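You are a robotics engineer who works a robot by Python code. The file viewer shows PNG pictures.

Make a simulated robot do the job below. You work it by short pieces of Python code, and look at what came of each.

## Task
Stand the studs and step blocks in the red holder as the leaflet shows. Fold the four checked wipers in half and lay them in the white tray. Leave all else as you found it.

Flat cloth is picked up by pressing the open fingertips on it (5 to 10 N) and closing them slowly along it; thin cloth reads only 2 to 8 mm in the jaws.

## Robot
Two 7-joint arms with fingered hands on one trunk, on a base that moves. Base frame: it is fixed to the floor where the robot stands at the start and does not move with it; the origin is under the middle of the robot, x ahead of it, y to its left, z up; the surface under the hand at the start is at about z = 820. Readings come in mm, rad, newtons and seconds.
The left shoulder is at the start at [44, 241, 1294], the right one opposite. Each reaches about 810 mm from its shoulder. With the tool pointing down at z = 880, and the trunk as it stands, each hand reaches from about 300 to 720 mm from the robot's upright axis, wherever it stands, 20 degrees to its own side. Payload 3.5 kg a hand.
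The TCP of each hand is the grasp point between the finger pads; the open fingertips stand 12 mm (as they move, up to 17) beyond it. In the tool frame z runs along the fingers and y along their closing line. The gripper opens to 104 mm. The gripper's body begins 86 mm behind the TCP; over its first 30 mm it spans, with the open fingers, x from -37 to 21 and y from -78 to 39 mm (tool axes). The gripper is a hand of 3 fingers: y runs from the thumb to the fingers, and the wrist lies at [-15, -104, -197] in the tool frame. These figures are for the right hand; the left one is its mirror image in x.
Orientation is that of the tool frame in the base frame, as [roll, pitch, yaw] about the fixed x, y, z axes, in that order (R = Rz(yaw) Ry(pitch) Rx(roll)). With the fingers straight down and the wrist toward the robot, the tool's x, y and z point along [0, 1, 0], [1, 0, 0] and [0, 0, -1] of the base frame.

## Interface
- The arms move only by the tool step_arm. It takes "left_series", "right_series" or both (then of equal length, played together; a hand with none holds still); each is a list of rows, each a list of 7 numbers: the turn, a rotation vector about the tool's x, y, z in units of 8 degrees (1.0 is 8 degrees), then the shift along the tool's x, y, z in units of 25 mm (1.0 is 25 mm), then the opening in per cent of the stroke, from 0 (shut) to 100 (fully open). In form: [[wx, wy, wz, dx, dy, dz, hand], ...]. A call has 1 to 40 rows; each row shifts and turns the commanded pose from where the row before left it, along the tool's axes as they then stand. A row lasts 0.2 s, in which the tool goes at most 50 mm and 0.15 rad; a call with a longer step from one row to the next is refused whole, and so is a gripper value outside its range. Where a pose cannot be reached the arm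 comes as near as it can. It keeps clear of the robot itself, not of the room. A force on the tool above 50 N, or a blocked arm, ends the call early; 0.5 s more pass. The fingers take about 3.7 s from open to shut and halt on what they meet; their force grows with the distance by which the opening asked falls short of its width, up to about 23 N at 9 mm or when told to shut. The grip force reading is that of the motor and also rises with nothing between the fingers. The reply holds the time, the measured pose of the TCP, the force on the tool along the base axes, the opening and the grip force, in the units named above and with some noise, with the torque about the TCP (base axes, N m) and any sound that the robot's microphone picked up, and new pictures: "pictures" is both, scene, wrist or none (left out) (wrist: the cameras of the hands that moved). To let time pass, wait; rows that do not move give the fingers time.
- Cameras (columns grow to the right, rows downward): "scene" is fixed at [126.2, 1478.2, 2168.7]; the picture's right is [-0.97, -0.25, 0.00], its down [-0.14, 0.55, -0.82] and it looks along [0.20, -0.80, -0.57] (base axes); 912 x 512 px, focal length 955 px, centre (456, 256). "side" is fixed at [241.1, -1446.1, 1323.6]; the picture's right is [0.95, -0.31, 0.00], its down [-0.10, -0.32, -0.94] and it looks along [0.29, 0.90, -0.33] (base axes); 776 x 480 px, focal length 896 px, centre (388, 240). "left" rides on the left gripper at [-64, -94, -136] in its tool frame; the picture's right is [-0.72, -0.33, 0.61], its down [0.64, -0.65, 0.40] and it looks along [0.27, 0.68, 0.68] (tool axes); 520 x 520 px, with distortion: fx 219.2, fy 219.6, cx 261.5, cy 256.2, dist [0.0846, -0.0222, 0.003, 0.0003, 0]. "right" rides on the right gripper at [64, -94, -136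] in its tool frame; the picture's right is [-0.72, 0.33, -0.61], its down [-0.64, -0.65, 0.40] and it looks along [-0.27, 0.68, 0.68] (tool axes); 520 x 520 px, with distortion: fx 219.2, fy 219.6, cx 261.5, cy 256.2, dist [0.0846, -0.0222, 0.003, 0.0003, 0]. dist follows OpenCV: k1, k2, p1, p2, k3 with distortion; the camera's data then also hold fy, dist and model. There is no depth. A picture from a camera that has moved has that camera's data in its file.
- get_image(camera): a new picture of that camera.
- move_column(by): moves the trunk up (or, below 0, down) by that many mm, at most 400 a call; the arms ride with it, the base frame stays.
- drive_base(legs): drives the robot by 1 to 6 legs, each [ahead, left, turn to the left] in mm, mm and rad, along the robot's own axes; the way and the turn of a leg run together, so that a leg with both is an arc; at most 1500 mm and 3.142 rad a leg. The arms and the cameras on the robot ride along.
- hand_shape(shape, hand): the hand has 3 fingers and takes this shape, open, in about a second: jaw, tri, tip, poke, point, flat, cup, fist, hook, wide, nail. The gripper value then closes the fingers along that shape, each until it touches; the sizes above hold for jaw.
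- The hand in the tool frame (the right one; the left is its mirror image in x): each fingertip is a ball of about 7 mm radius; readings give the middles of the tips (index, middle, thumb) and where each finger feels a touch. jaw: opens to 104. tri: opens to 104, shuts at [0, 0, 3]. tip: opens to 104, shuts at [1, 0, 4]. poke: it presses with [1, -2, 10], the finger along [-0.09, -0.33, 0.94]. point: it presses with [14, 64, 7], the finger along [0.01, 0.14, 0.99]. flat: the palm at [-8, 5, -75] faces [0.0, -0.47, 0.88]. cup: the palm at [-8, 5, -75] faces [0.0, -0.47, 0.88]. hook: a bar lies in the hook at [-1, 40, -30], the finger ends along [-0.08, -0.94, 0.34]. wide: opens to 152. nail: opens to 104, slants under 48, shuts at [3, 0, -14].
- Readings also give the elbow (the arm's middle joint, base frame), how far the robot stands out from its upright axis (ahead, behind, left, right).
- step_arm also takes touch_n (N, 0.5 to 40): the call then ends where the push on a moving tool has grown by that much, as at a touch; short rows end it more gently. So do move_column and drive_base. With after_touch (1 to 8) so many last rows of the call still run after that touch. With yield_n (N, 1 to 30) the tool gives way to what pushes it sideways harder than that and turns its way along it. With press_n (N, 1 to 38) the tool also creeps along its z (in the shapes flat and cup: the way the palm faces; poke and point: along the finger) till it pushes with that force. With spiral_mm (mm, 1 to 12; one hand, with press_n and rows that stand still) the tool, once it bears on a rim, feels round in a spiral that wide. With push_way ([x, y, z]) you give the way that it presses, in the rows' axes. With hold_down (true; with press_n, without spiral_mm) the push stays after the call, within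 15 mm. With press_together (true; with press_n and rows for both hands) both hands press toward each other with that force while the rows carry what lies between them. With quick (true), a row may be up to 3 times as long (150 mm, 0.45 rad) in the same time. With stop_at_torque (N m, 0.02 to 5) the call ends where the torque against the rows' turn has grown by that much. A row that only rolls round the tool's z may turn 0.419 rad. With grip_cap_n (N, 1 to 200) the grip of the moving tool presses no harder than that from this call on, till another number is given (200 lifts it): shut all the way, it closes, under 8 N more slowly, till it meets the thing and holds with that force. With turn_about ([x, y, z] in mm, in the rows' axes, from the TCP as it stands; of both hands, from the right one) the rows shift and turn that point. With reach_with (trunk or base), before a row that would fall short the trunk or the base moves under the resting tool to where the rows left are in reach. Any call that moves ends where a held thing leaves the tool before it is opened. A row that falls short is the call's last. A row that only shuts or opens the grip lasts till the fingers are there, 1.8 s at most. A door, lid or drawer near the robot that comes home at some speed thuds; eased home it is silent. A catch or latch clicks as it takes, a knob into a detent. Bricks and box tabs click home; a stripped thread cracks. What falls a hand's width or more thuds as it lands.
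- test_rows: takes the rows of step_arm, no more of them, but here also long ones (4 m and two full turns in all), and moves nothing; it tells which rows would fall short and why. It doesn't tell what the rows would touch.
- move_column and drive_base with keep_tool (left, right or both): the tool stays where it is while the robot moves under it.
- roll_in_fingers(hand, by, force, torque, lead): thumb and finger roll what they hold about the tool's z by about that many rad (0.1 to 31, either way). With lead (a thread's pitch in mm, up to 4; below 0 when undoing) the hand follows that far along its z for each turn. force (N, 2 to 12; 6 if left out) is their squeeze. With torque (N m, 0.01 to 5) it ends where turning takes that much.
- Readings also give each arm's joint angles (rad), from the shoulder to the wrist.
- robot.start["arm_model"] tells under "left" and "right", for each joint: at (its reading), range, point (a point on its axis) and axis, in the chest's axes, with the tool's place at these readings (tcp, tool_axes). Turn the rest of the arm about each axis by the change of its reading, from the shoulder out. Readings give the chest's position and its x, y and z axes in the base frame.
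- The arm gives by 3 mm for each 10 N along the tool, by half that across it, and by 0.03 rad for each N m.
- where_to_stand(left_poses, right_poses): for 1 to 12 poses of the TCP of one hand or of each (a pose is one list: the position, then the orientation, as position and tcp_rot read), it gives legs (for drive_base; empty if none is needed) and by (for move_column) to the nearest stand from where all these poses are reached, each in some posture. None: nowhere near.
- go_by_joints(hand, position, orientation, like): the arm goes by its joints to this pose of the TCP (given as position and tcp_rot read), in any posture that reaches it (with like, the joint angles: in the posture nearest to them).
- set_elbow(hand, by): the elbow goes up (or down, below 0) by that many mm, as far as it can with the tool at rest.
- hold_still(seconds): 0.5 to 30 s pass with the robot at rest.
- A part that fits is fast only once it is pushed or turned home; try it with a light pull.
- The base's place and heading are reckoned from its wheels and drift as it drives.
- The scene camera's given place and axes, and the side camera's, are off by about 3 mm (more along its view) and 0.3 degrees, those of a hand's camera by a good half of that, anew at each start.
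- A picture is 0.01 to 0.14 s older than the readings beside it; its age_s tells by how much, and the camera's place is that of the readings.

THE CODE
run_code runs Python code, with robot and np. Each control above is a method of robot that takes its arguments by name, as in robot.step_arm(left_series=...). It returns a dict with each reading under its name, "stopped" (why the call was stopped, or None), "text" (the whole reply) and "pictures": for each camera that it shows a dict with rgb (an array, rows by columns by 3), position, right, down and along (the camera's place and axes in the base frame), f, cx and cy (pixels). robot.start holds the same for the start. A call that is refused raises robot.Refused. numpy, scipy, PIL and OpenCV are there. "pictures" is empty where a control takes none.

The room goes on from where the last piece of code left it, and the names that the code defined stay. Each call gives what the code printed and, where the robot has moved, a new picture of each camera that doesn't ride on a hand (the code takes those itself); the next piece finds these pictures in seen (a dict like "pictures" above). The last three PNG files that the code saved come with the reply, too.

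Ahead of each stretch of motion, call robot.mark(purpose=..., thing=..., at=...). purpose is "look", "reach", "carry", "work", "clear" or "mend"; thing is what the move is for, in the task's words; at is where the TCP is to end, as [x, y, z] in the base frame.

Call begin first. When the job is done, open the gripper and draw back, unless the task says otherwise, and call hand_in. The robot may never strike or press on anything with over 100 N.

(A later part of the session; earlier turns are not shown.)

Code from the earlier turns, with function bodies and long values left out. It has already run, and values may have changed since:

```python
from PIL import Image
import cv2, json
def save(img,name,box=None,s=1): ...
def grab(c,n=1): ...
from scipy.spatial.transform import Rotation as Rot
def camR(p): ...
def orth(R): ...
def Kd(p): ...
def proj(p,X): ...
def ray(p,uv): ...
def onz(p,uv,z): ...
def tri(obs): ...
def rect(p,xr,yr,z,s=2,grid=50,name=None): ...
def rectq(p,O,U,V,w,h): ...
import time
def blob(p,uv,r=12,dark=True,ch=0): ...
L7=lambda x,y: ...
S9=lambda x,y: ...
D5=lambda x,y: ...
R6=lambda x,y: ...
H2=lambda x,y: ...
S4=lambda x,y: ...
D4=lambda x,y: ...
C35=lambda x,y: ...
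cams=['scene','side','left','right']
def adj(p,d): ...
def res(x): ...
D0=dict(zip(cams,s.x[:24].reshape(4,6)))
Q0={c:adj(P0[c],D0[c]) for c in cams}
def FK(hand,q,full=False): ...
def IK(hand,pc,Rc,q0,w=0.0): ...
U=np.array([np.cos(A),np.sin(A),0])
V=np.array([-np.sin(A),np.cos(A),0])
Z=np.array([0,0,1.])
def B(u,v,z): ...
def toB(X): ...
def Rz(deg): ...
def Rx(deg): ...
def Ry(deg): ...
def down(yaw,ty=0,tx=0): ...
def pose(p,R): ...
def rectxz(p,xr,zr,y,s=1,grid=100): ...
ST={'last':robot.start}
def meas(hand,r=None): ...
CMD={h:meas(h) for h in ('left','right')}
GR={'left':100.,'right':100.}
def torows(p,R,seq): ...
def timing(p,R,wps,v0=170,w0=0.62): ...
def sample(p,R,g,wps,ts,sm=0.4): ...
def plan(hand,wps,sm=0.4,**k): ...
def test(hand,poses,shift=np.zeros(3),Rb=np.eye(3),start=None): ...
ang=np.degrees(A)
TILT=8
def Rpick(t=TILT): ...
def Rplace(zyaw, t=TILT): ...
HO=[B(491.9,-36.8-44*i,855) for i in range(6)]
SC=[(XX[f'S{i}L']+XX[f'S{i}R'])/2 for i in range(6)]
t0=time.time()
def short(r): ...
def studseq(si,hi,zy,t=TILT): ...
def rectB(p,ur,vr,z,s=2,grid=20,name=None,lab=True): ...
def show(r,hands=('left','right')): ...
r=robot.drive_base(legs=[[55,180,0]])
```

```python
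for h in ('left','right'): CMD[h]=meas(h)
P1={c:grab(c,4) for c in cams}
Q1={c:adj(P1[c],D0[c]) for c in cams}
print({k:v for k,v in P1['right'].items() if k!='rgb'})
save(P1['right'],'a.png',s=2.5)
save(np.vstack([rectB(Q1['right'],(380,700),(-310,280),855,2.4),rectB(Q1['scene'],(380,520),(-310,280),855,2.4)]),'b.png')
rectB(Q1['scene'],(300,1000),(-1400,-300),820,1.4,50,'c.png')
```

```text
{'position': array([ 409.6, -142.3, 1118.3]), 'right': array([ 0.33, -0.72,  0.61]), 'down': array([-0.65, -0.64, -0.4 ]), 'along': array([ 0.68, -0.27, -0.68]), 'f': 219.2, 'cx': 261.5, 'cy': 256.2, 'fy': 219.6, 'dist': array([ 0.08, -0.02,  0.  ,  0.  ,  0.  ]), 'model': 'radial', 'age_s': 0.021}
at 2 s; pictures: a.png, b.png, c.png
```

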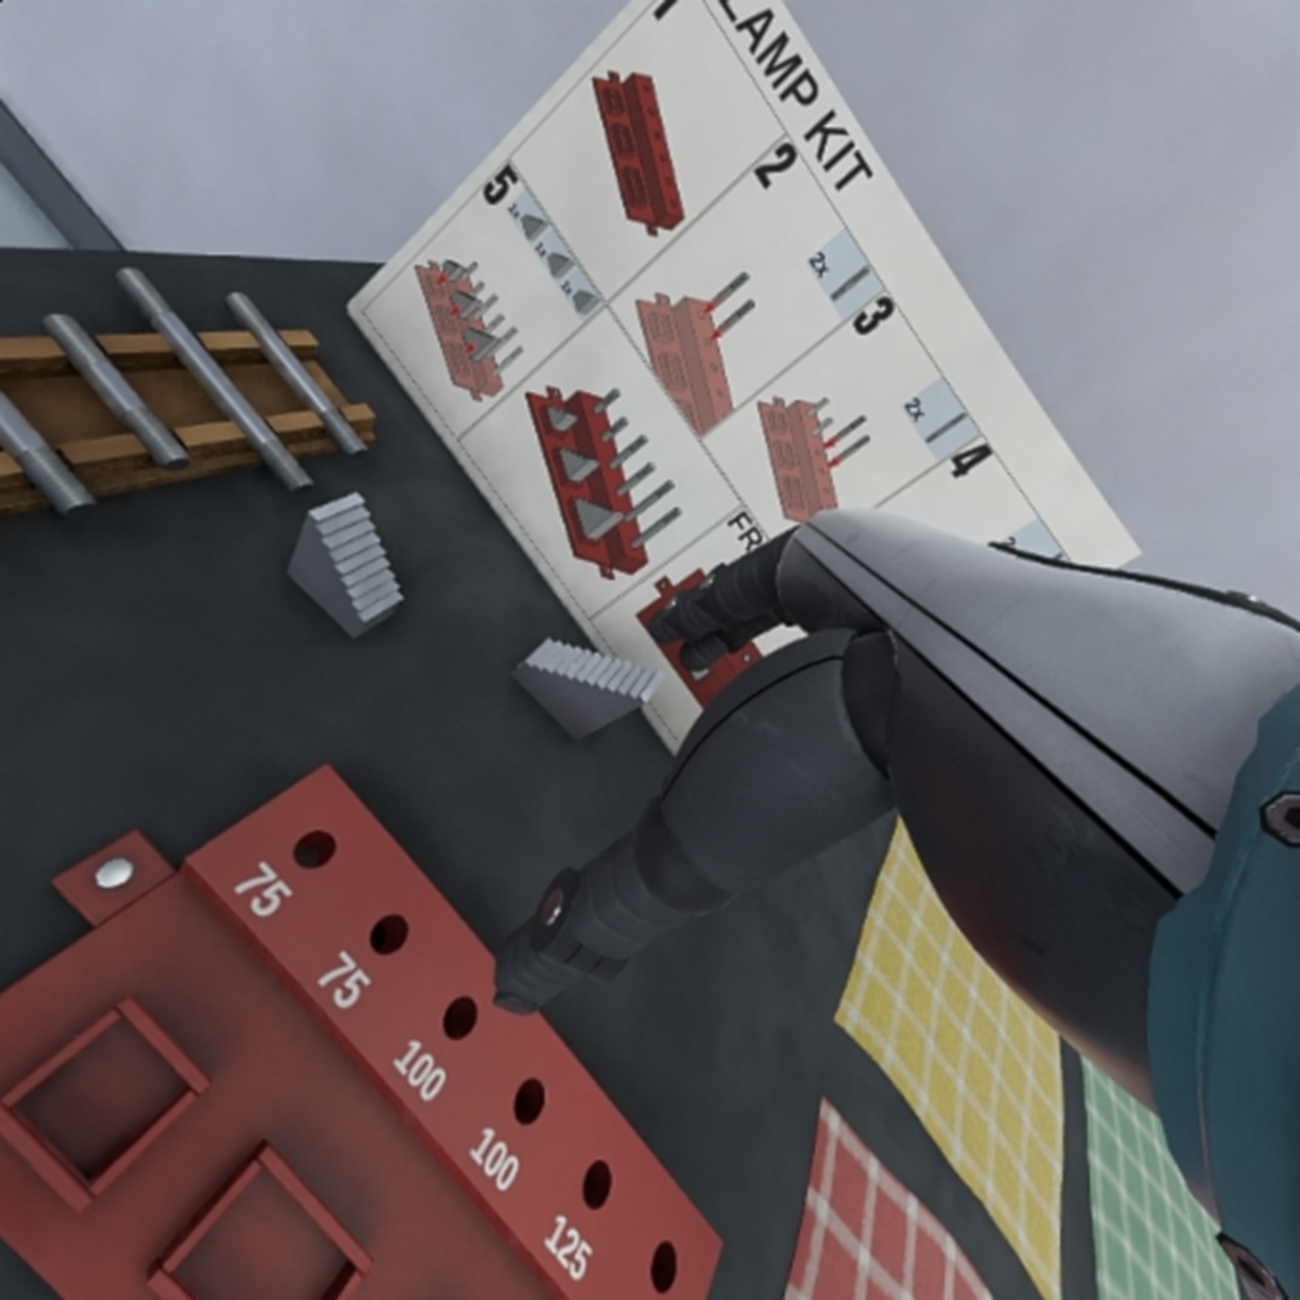

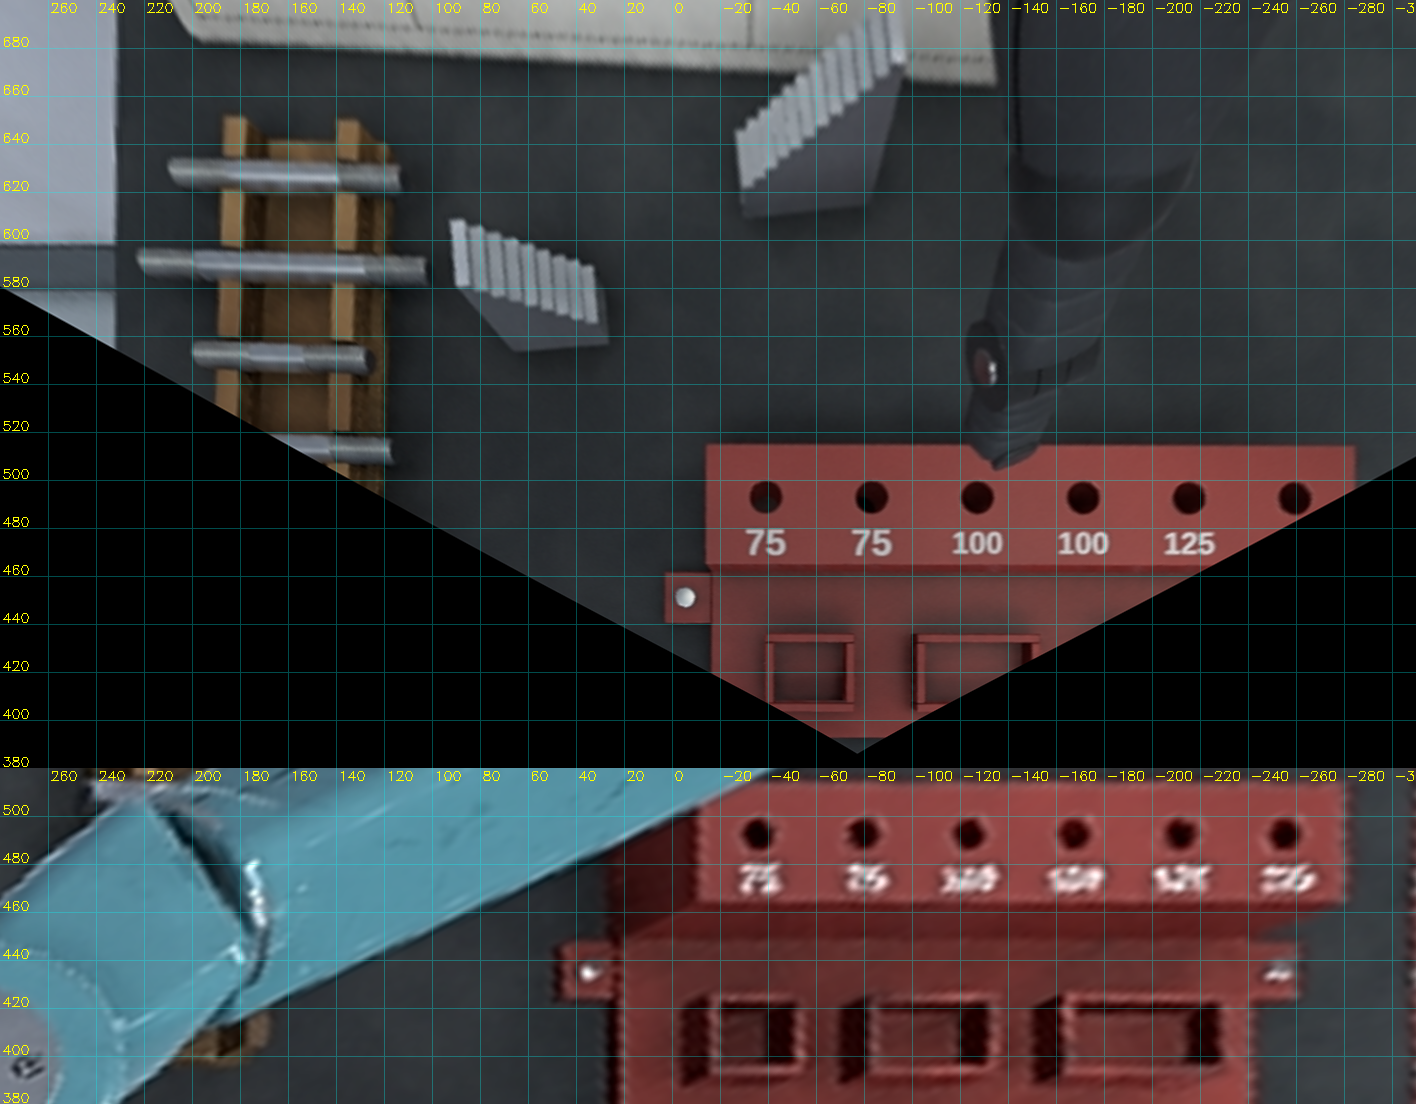

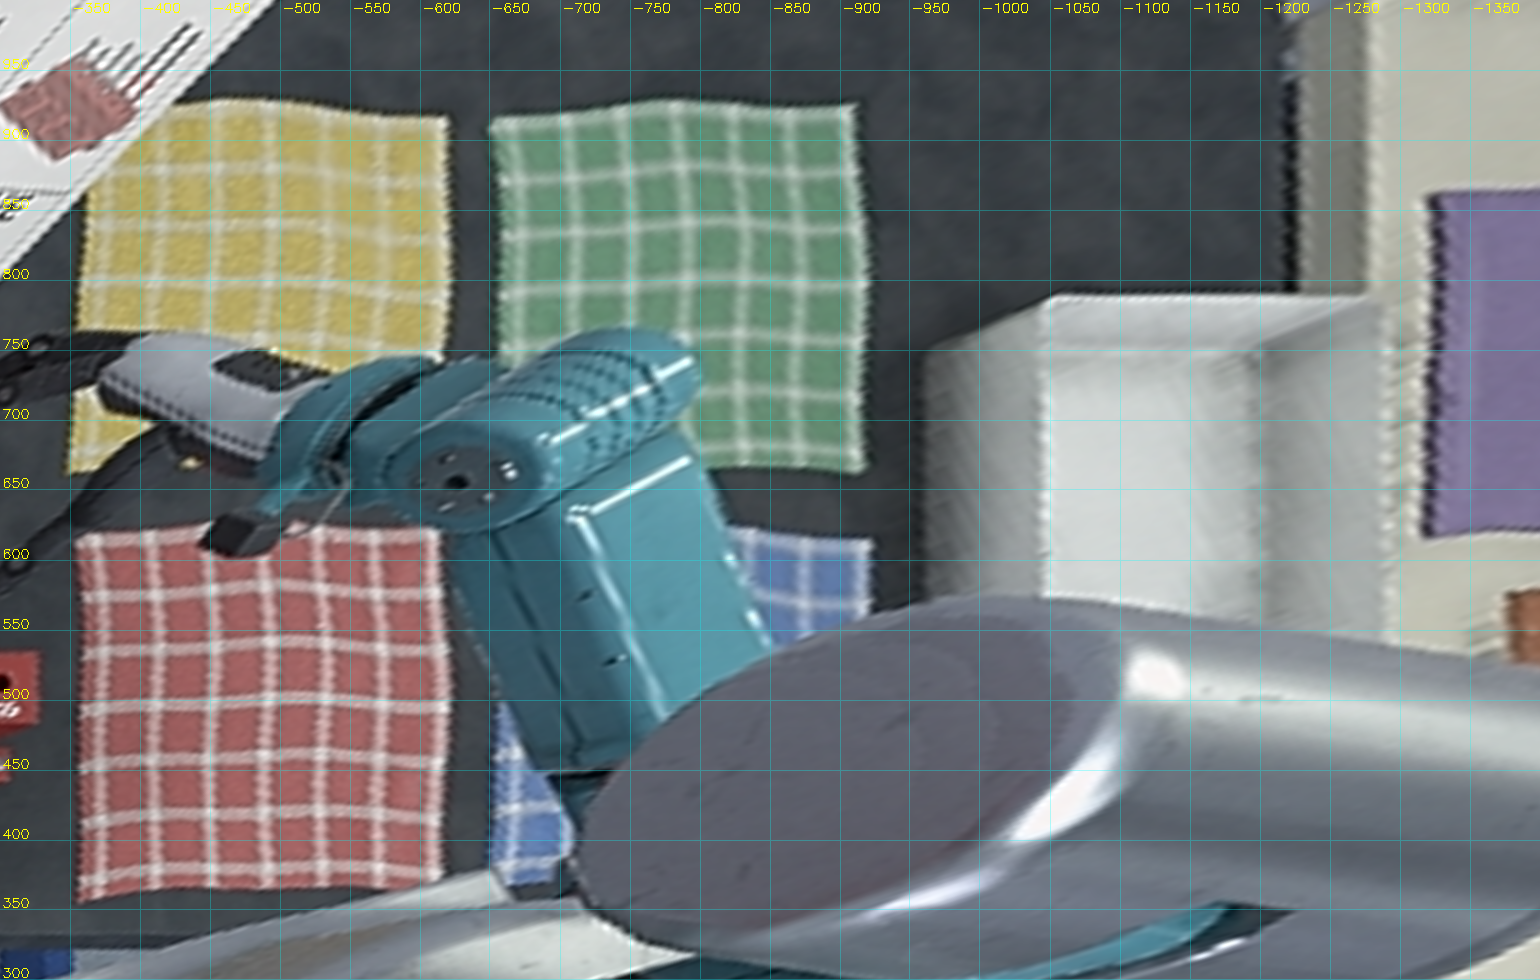

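```python
LOG=[]
def run(seqs,quiet=False,**kw):
    n=max(len(s) for s in seqs.values())
    seqs={h:s+[s[-1]]*(n-len(s)) for h,s in seqs.items()}
    for k in range(0,n,40):
        a={h+'_series':torows(*CMD[h],s[k:k+40]) for h,s in seqs.items()}
        r=robot.step_arm(**a,pictures='none',**kw); ST['last']=r; LOG.append(r)
        for h,s in seqs.items():
            e=s[k:k+40][-1]; CMD[h]=(np.array(e[0],float),e[1]); GR[h]=float(e[2])
        if not quiet or r['stopped']: show(r,tuple(seqs))
        if r['stopped'] or 'press_n' in kw:
            for h in seqs: CMD[h]=meas(h)
        if r['stopped']: break
    return r
def go(hand,wps,sm=0.4,v0=170,w0=0.62,**kw): return run({hand:plan(hand,wps,sm,v0=v0,w0=w0)},**kw)
OFF=B(0.9,-2.2,0)
RV=[]   # right camera views
def rview(n=3,hand='right',lst=None):
    p=grab(hand,n); p['tcp']=meas(hand); p['tips']=ST['last'][hand+'_fingertips']; (RV if lst is None else lst).append(p); return p
P1['right']['tcp']=meas('right'); RV.append(P1['right'])
def gpos(c,R,dx=-2.5,dz=2.0): return c-R@np.array([dx,0,dz])   # TCP such that point c lies at [dx,0,dz] in the tool
tgt=gpos(SC[5]+OFF,Rpick())+Z*60
robot.mark(purpose='reach',thing='first 75 mm stud',at=list(map(float,tgt-Z*60)))
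r=go('right',[(tgt+Z*35,Rpick(),40,130),(tgt,Rpick(),25,70)],sm=0.6)
p=rview(); save(p,'a.png',s=2.5)
rectB(adj(p,D0['right']),(400,680),(80,280),839,4,20,'b.png')
```

```text
t 5.9 stopped: None base [54.4, 178.9, -0.008] chest [79.6, 177.8, 1296.1]
  right B [437.23 181.96 901.1 ] err [ 0.11  1.1  -0.18] [-0.09  0.09  0.04] F [0.1, 0.1, 0.5] w 26.6 gf 0.1 elb [220.0, -116.0, 1022.0]
    q [0.426, 0.251, -0.902, 1.939, -0.209, -1.803, 1.044] tips [[5.8, 19.9, 4.3], [-10.4, 20.5, 4.1], [-0.2, -20.8, 2.8]]
  > right joints allow a turn about the tool's z of: [0.524, -4.363]
at 6 s; pictures: scene, side, a.png, b.png
```

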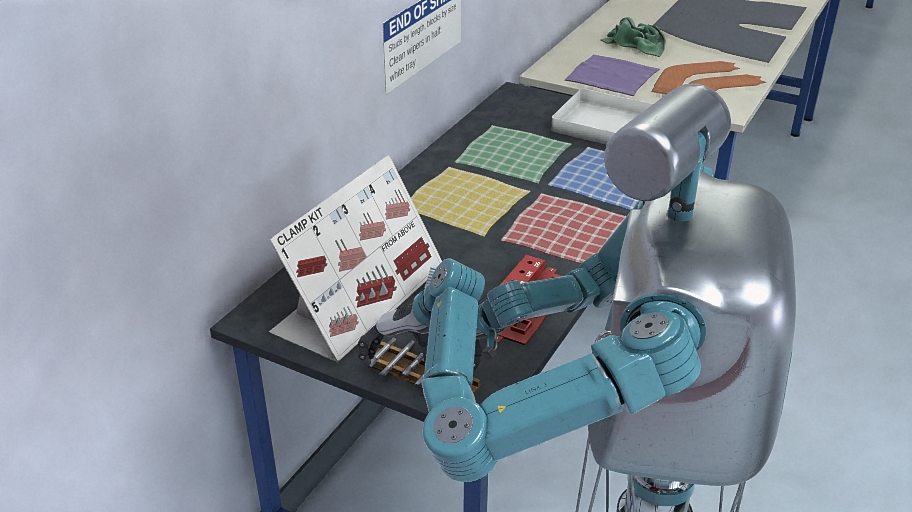

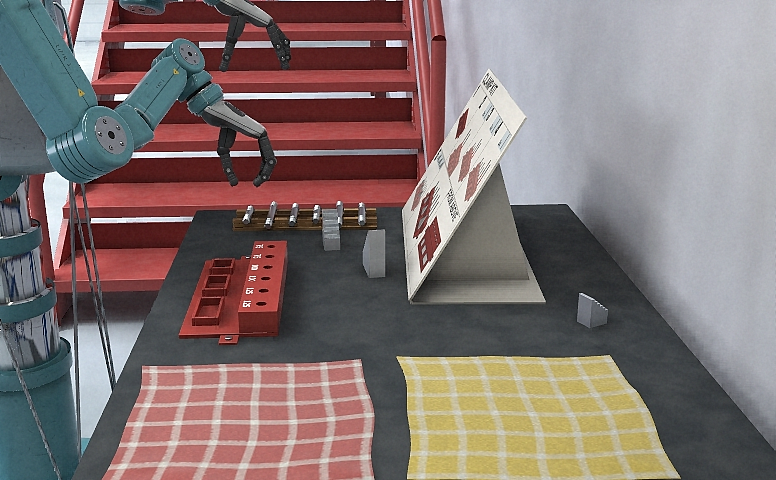

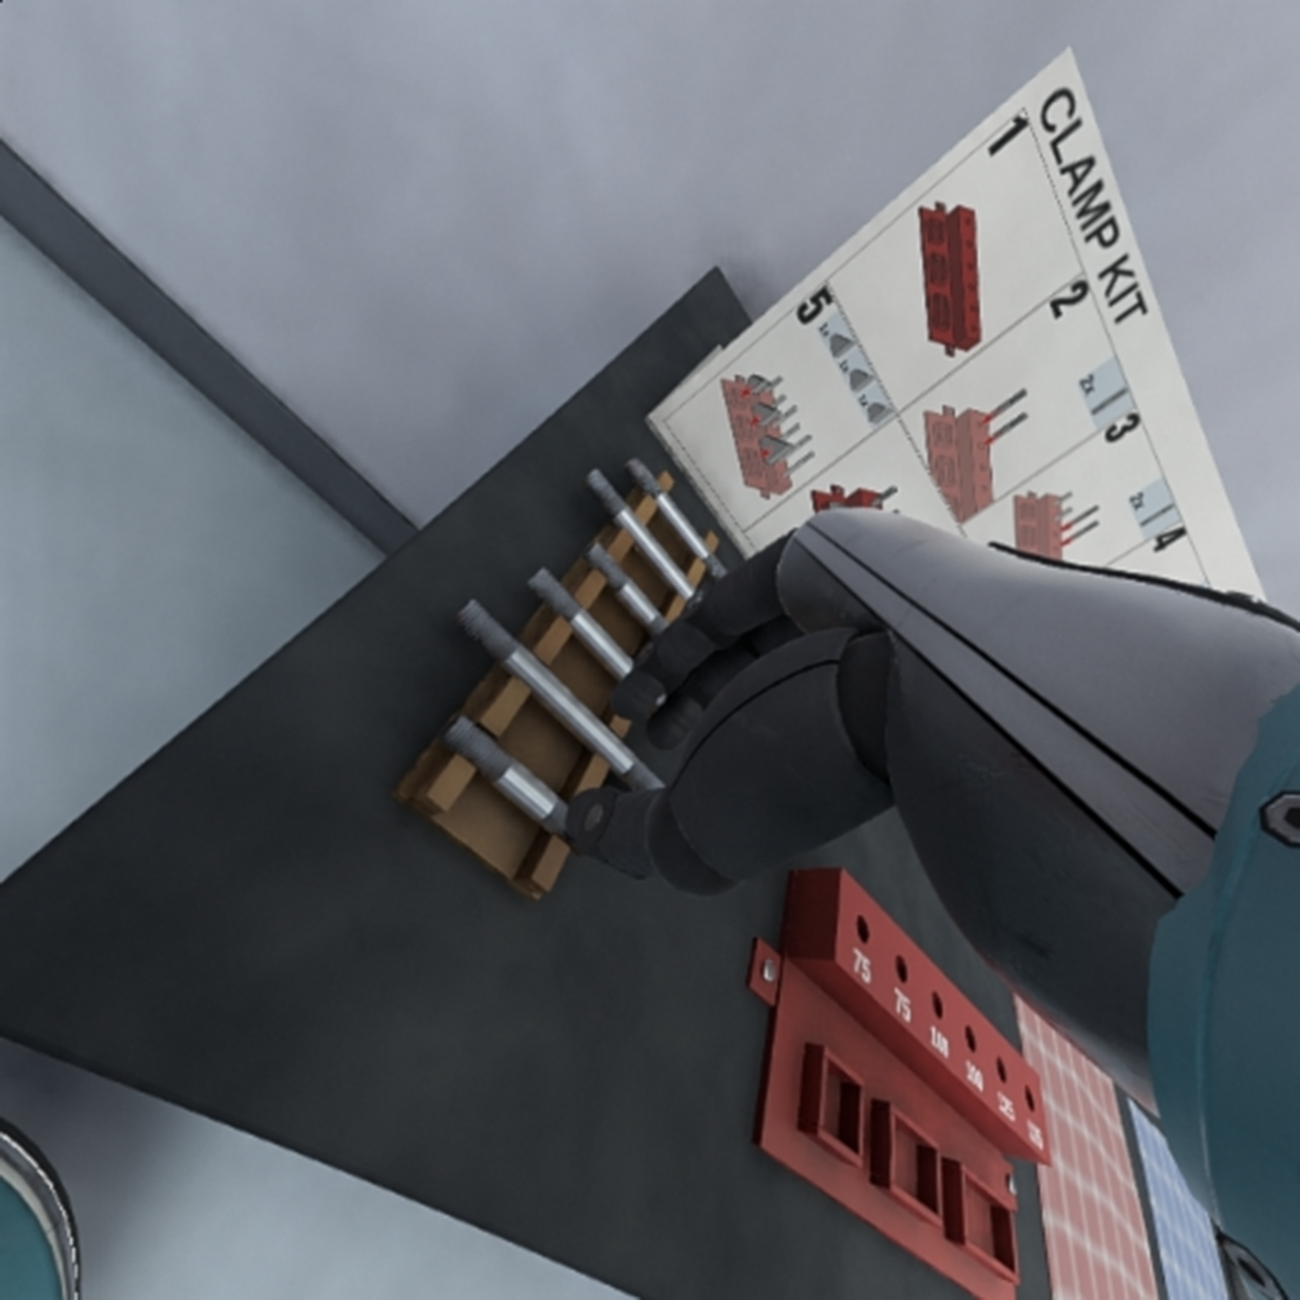

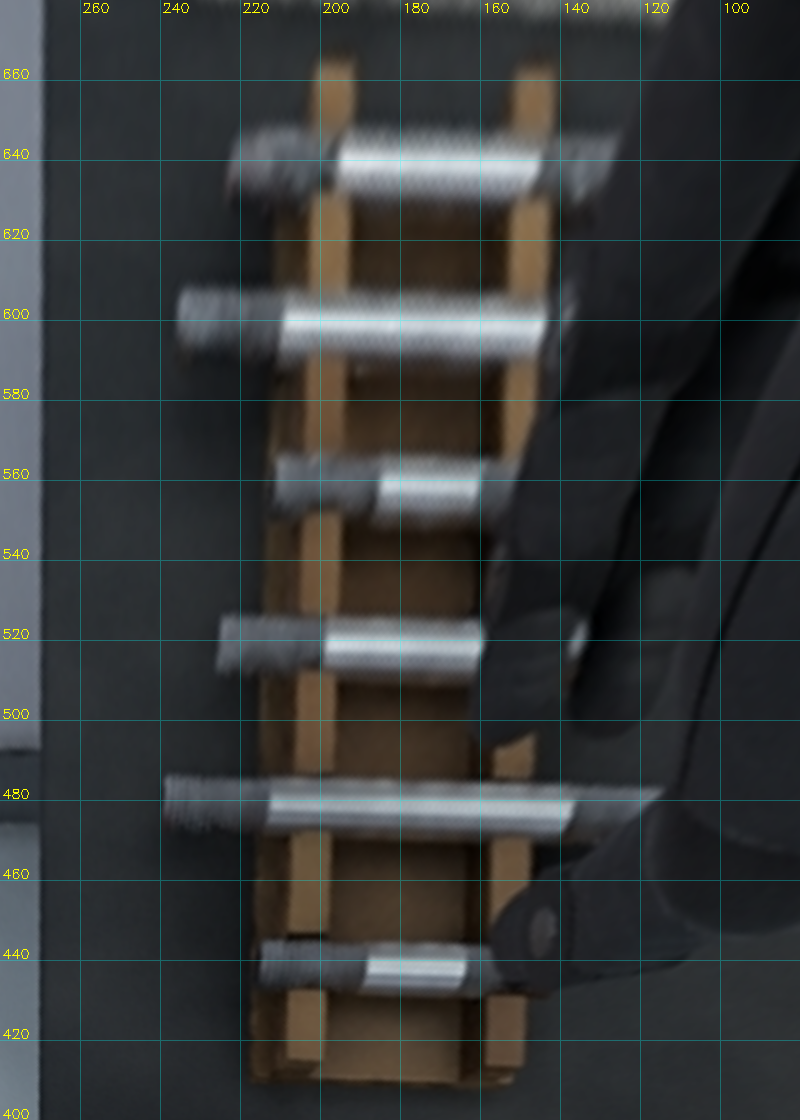

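```python
def overlay(p,pts,box,s,name=None,lines=(),col=(0,255,0)):
    im=np.array(Image.fromarray(p['rgb']).crop(box).resize((int((box[2]-box[0])*s),int((box[3]-box[1])*s)),Image.BICUBIC))
    f=lambda X:(proj(p,X)-box[:2])*s
    for X in pts:
        c=f(np.array(X)); cv2.circle(im,tuple(np.round(c).astype(int).tolist()),3,col,-1)
    for ln in lines:
        c=f(np.array(ln)); cv2.polylines(im,[np.round(c*16).astype(np.int32)],False,col,1,cv2.LINE_AA,4)
    if name: save(im,name)
    return im
def tipsW(hand='right'):
    p,R=meas(hand); return [p+R@np.array(t) for t in ST['last'][hand+'_fingertips']]
def rectV(p,ur,zr,v,s=4,grid=10,name=None):
    us=np.arange(ur[0],ur[1],1/s)+0.5/s; zs=np.arange(zr[1],zr[0],-1/s)-0.5/s
    Zz,Uu=np.meshgrid(zs,us,indexing='ij'); X=Uu[...,None]*U+v*V+Zz[...,None]*Z
    uv=proj(p,X).astype(np.float32)-0.5; im=cv2.remap(p['rgb'],uv[...,0],uv[...,1],cv2.INTER_CUBIC); ov=im.copy()
    for x in np.arange(np.ceil(ur[0]/grid)*grid,ur[1],grid): c=int((x-ur[0])*s); cv2.line(ov,(c,0),(c,im.shape[0]),(0,255,255),1)
    for z in np.arange(np.ceil(zr[0]/grid)*grid,zr[1],grid): c=int((zr[1]-z)*s); cv2.line(ov,(0,c),(im.shape[1],c),(0,255,255),1)
    im=cv2.addWeighted(im,.7,ov,.3,0)
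    for x in np.arange(np.ceil(ur[0]/grid)*grid,ur[1],grid): cv2.putText(im,str(int(x)),(int((x-ur[0])*s)+2,12),0,.4,(255,255,0),1)
    for z in np.arange(np.ceil(zr[0]/grid)*grid,zr[1],grid): cv2.putText(im,str(int(z)),(2,int((zr[1]-z)*s)-2),0,.4,(255,255,0),1)
    if name: save(im,name)
    return im
sd_=adj(grab('side',4),D0['side'])
rectV(sd_,(340,540),(810,1060),180,5,10,'a.png')
q=adj(p,D0['right']); q['rgb']=(255*(p['rgb']/255.)**0.55).astype(np.uint8)
tp,TR_=meas('right')
def circ(c,r,cam,n=24):
    d=c-cam['position']; d/=np.linalg.norm(d); a=np.cross(d,Z); a/=np.linalg.norm(a); b=np.cross(d,a)
    return [c+r*(a*np.cos(t)+b*np.sin(t)) for t in np.linspace(0,2*np.pi,n)]
overlay(q,tipsW()+[tp],(190,230,330,370),8,'b.png',[circ(t,7,q) for t in tipsW()])
```

```text
at 6 s; pictures: a.png, b.png
```

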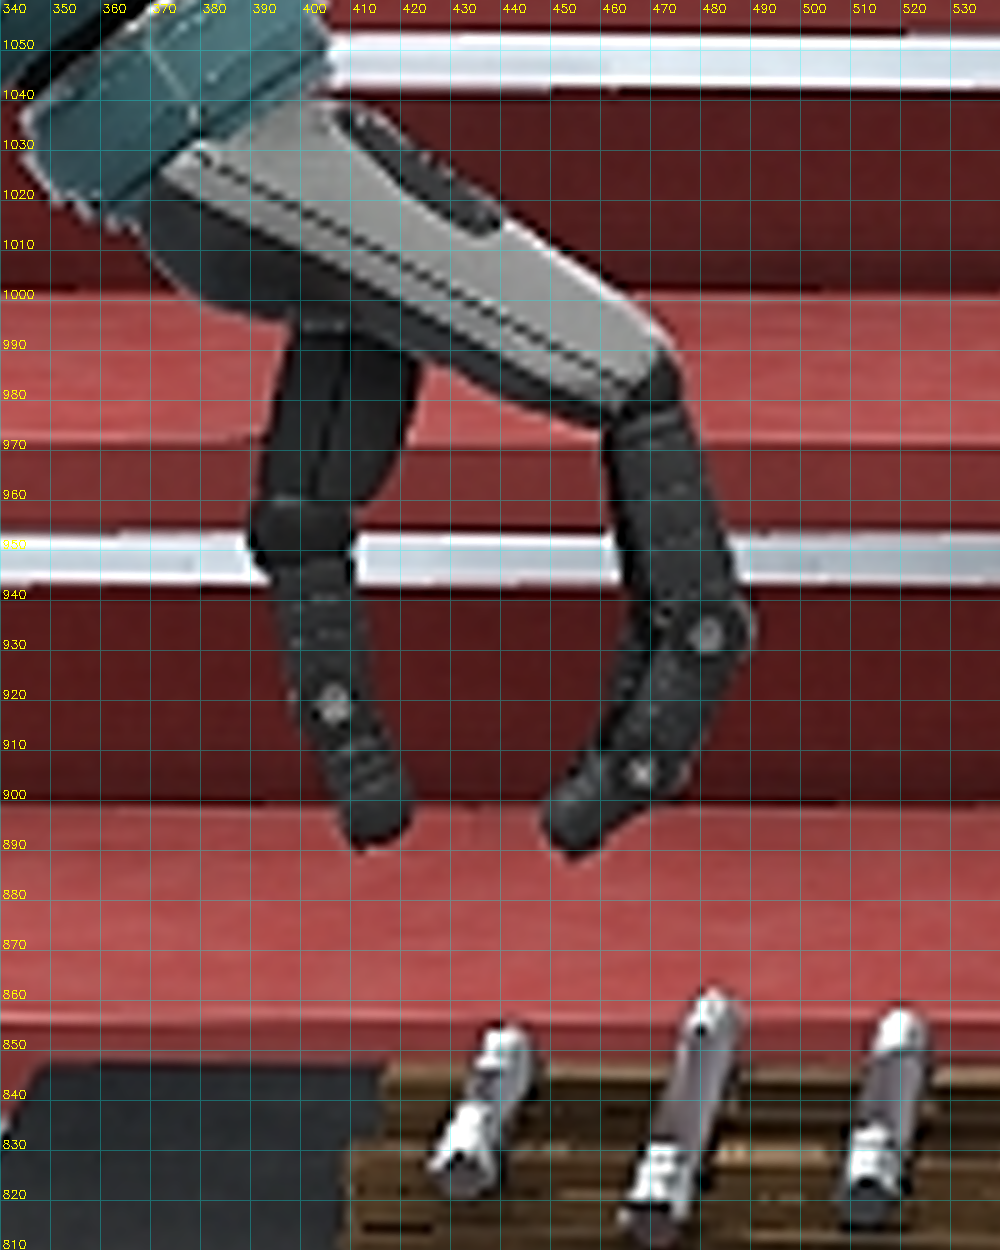

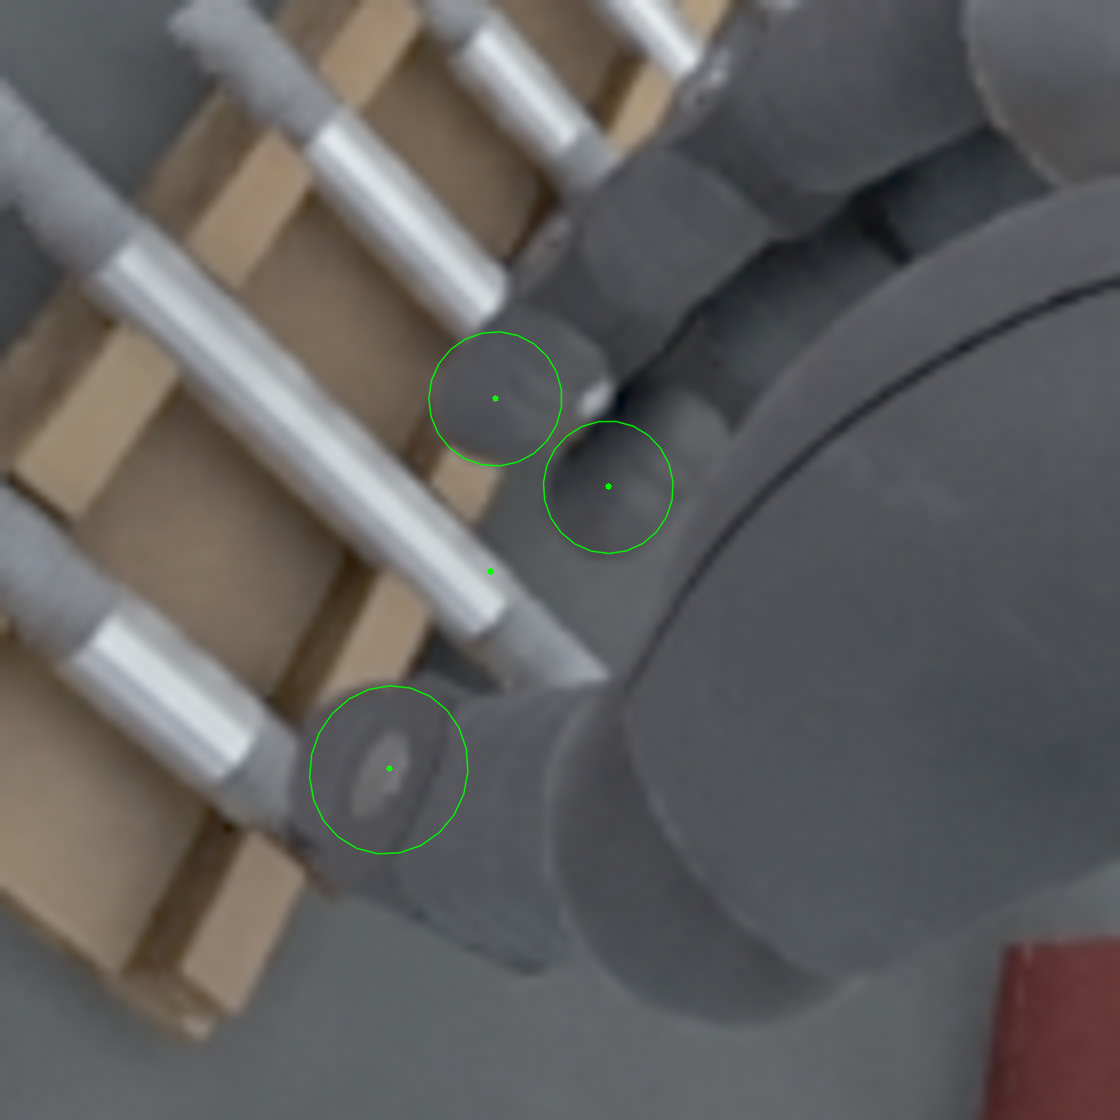

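```python
Vs=Rz(-15.7)@np.array([0,1,0.])
RP=Rot.from_rotvec(-np.radians(12)*Vs).as_matrix()@Rpick()
AX=RP.T@Vs; GC=np.array([-2.3,0,3.5])
print(AX)
SU={5:(438.0,177.5),4:(478.3,176.5),3:(518.3,175.5),2:(558.3,174.0),1:(598.5,173.3),0:(638.6,172.3)}
RACKV={5:178.5,4:177.5,3:176.5,2:175.3,1:174.3,0:173.3}
def hold(hand,g,n=1):
    p,R=CMD[hand]; return [(p,R,g)]*n
gp=B(SU[5][0],180,839)-RP@GC
r=run({'right':plan('right',[(gp+Z*25,RP,21,90),(gp,RP,21,45)],sm=0.4)})
p=rview()
r=run({'right':hold('right',0,2)})
print(r['text'])
def vstud(p,name=None,box=(150,200,370,420),s=5,L=75,off=0):
    q=adj(p,D0['right']); q['rgb']=(255*(p['rgb']/255.)**0.65).astype(np.uint8)
    tp,R=p['tcp']; c=tp+R@GC; a=R@AX; d=np.cross(a,c-q['position']); d*=6/np.linalg.norm(d)
    e0=c+a*(-L/2-off); e1=c+a*(L/2-off)
    return overlay(q,[],box,s,name,[[e0+d+(e1-e0)*t for t in np.linspace(0,1,9)],[e0-d+(e1-e0)*t for t in np.linspace(0,1,9)],[e0+d,e0-d],[e1+d,e1-d]])
p2=rview()
save(np.hstack([vstud(p,off=2.5,s=4),vstud(p2,off=2.5,s=4)]),'a.png')
rectV(adj(grab('side',3),D0['side']),(360,540),(810,960),180,5,10,'b.png')
```

```text
[ 0.99 -0.   -0.14]
t 7.7 stopped: None base [54.4, 178.9, -0.008] chest [79.6, 177.8, 1295.7]
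  right B [437.72 183.64 842.8 ] err [0.52 0.75 0.72] [-0.01 -0.02 -0.03] F [-0.8, 0.4, 1.1] w 21.1 gf 0.0 elb [193.0, -122.0, 1013.0]
    q [0.342, 0.279, -1.058, 1.784, -0.485, -1.581, 1.267] tips [[6.7, 16.8, 4.1], [-10.8, 18.1, 2.9], [0.1, -18.1, 2.9]]
  > right_touch: [-, -, [4.3, -21.8, 11.5]]
  > right joints allow a turn about the tool's z of: [0.873, -4.712]
t 9.1 stopped: None base [54.4, 178.9, -0.008] chest [79.6, 177.8, 1295.7]
  right B [437.92 183.27 842.7 ] err [0.62 0.35 0.62] [-0.01 -0.02 -0.03] F [-0.9, 0.7, 0.7] w 6.7 gf 23.0 elb [193.0, -122.0, 1013.0]
    q [0.342, 0.279, -1.058, 1.784, -0.485, -1.581, 1.267] tips [[6.7, 10.0, 2.8], [-9.6, 10.1, 4.3], [0.5, -9.4, 1.7]]
  > right_touch: [[6.7, 5.6, 4.3], [-10.0, 5.5, 5.0], [0.8, -4.9, 4.5]]
  > right joints allow a turn about the tool's z of: [0.873, -4.712]
time: 9.1
left_position: [529.1, 275.3, 1066.5]
left_tcp_rot: [3.142, 0.0, 1.569]
left_contact_force: [-0.3, 0.5, -0.5]
left_mean force: [-0.18, 0.55, -0.46]
left_moment: [-0.08, -0.09, -0.02]
left_gripper_width: 103.7
left_grasp_force: 0.0
left_shape: jaw
left_fingertips: [[-6.3, 58.3, 3.3], [10.7, 59.0, 3.6], [-0.5, -59.4, 1.7]]
left_joint angles: [1.218, 0.546, -1.201, 2.053, 0.67, -1.696, 1.267]
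left_elbow: [353.0, 552.0, 1193.0]
right_position: [469.8, 68.2, 842.7]
right_tcp_rot: [2.93, 0.137, 1.268]
right_contact_force: [-0.9, 0.7, 0.7]
right_mean force: [-0.51, 0.46, 0.31]
right_moment: [-0.14, -0.13, -0.06]
right_gripper_width: 6.7
right_grasp_force: 23.0
right_shape: jaw
right_fingertips: [[6.7, 10.0, 2.8], [-9.6, 10.1, 4.3], [0.5, -9.4, 1.7]]
right_touch: [[6.7, 5.6, 4.3], [-10.0, 5.5, 5.0], [0.8, -4.9, 4.5]]
right_joint angles: [0.342, 0.279, -1.058, 1.784, -0.485, -1.581, 1.267]
right_elbow: [193.0, -122.0, 1013.0]
right joints allow a turn about the tool's z of: [0.873, -4.712]
trunk travel left (down, up): [-390.0, 364.0]
robot x, y, heading: [54.4, 178.9, -0.008]
stands out: [550.0, 240.0, 440.0, 360.0]
chest position: [79.6, 177.8, 1295.7]
chest axes: [[0.9978, -0.002, -0.0669], [0.002, 1.0, 0.0], [0.0669, -0.0002, 0.9978]]
at 9 s; pictures: scene, side, a.png, b.png
```

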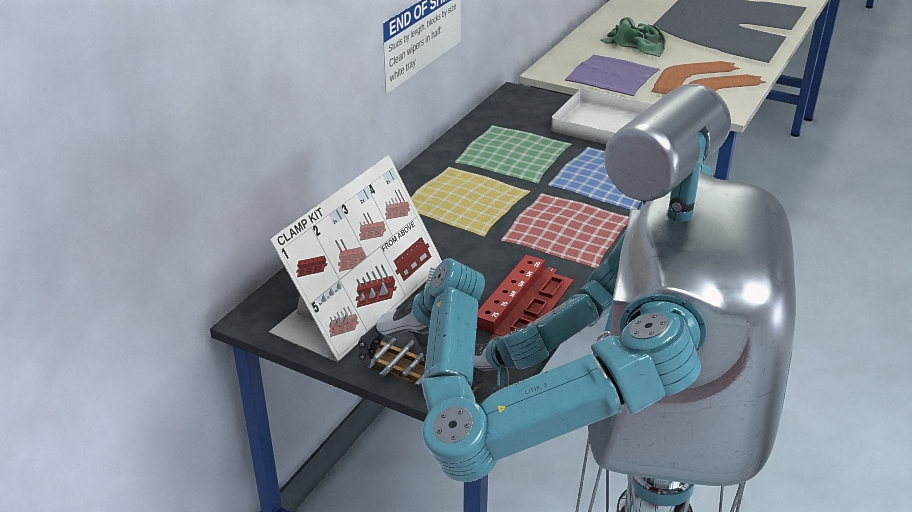

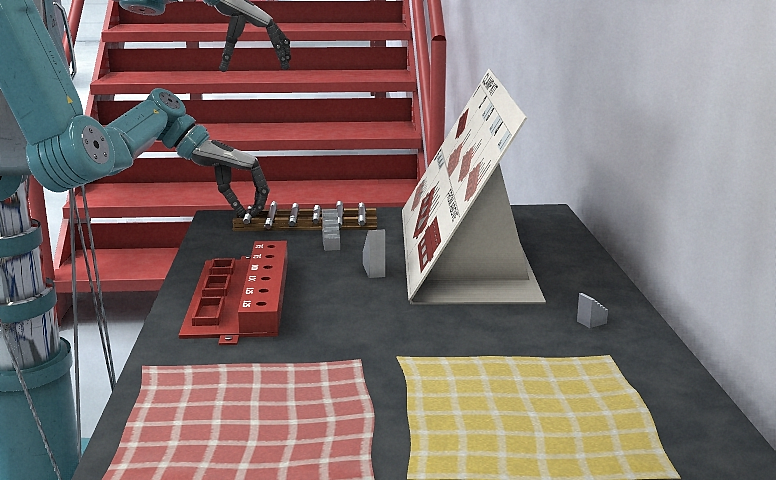

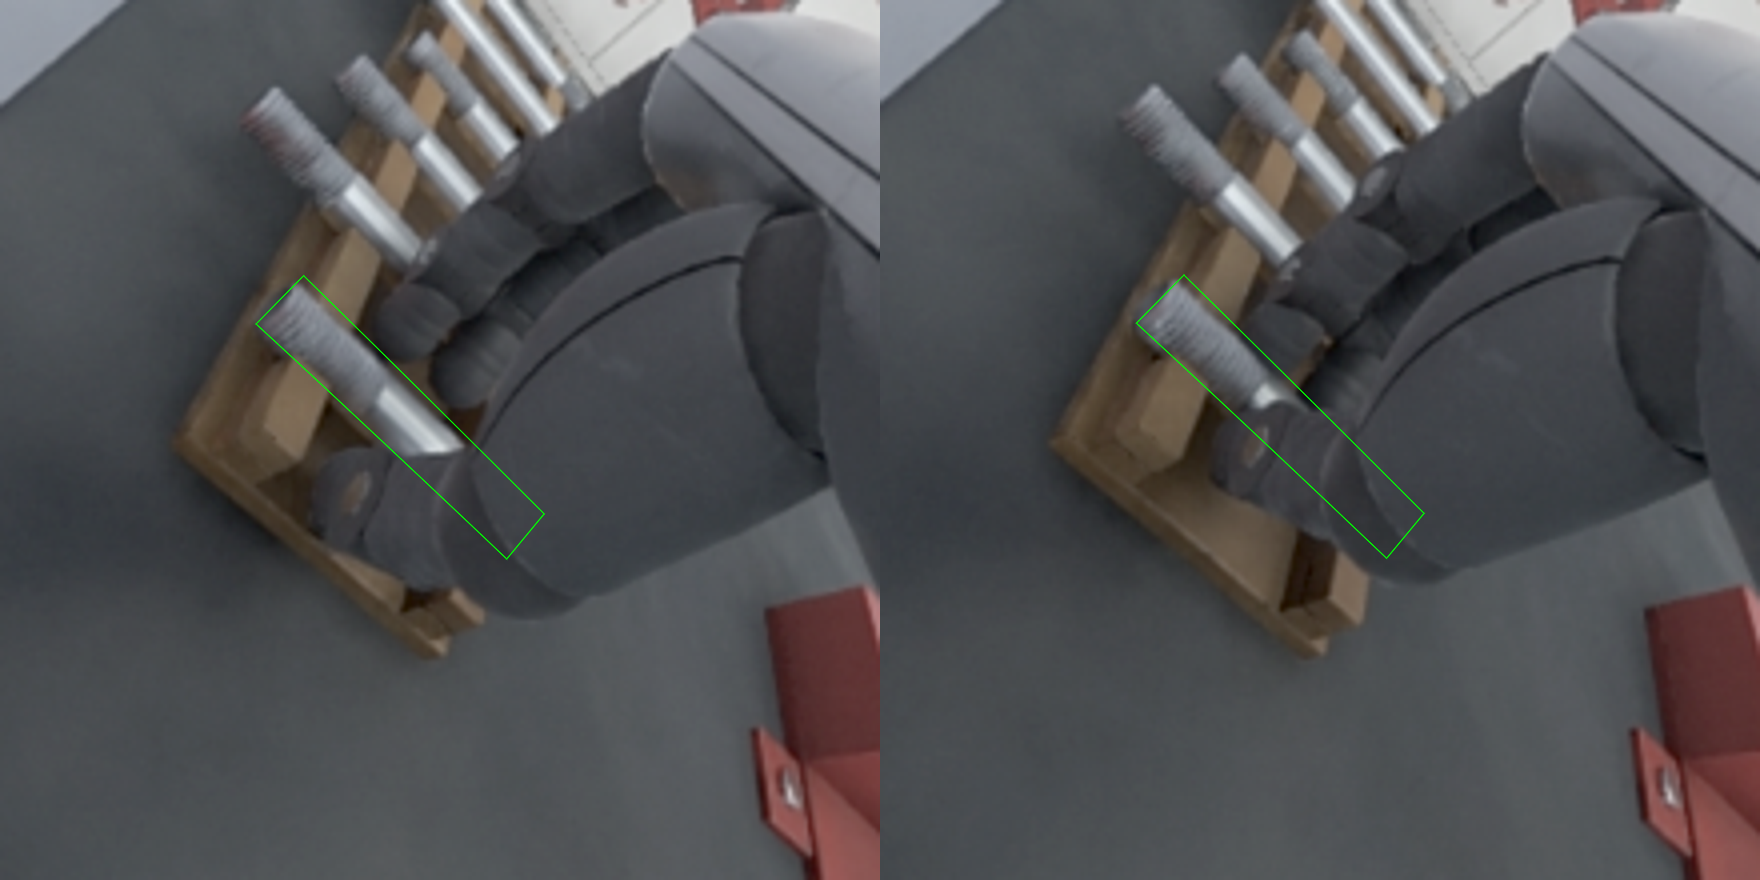

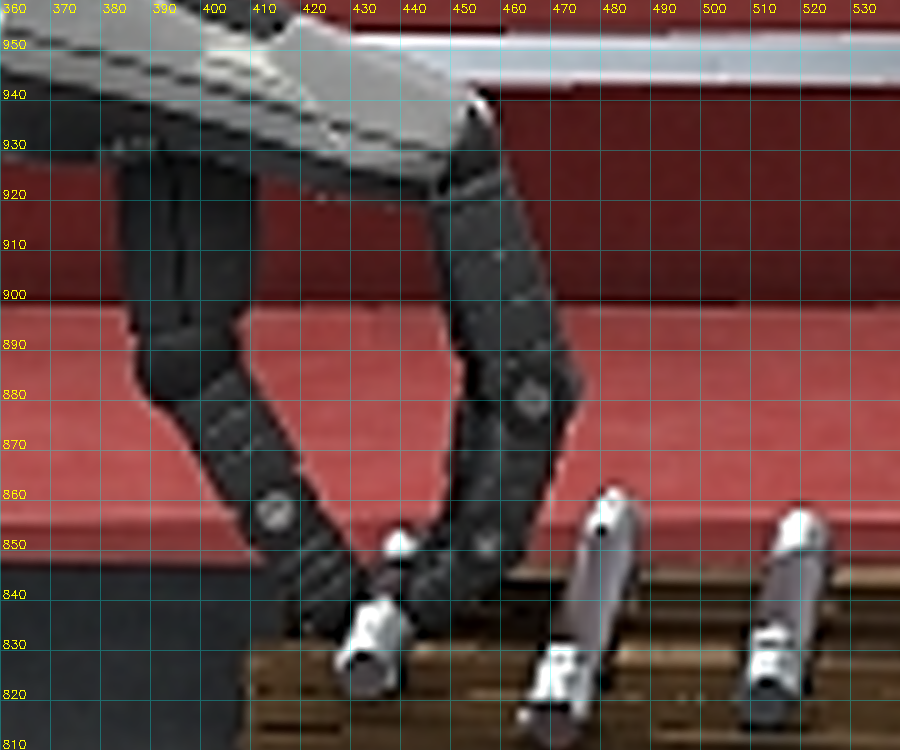

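```python
robot.mark(purpose='carry',thing='first 75 mm stud',at=list(map(float,HO[0]+Z*25)))
p_,R_=CMD['right']
r=go('right',[(p_+Z*12,R_,0,40),(p_+Z*55,R_,0,110)])
p3=rview()
save(np.hstack([vstud(p2,off=2.5,s=4),vstud(p3,off=2.5,s=4)]),'a.png')
rectV(adj(grab('side',3),D0['side']),(360,540),(810,960),180,5,10,'b.png')
```

```text
t 10.8 stopped: None base [54.4, 178.9, -0.008] chest [79.7, 177.8, 1296.1]
  right B [437.41 182.83 897.1 ] err [0.02 0.05 0.02] [ 0.   -0.04  0.08] F [-0.5, 0.8, -1.5] w 6.1 gf 23.3 elb [206.0, -124.0, 1018.0]
    q [0.386, 0.286, -1.033, 1.95, -0.445, -1.731, 1.166] tips [[8.1, 10.1, 3.0], [-9.6, 10.1, 4.3], [0.2, -9.4, 3.5]]
  > right_touch: [[8.6, 6.0, 3.2], [-9.9, 5.5, 4.8], [0.6, -6.1, 3.7]]
  > right joints allow a turn about the tool's z of: [0.698, -4.887]
at 11 s; pictures: scene, side, a.png, b.png
```

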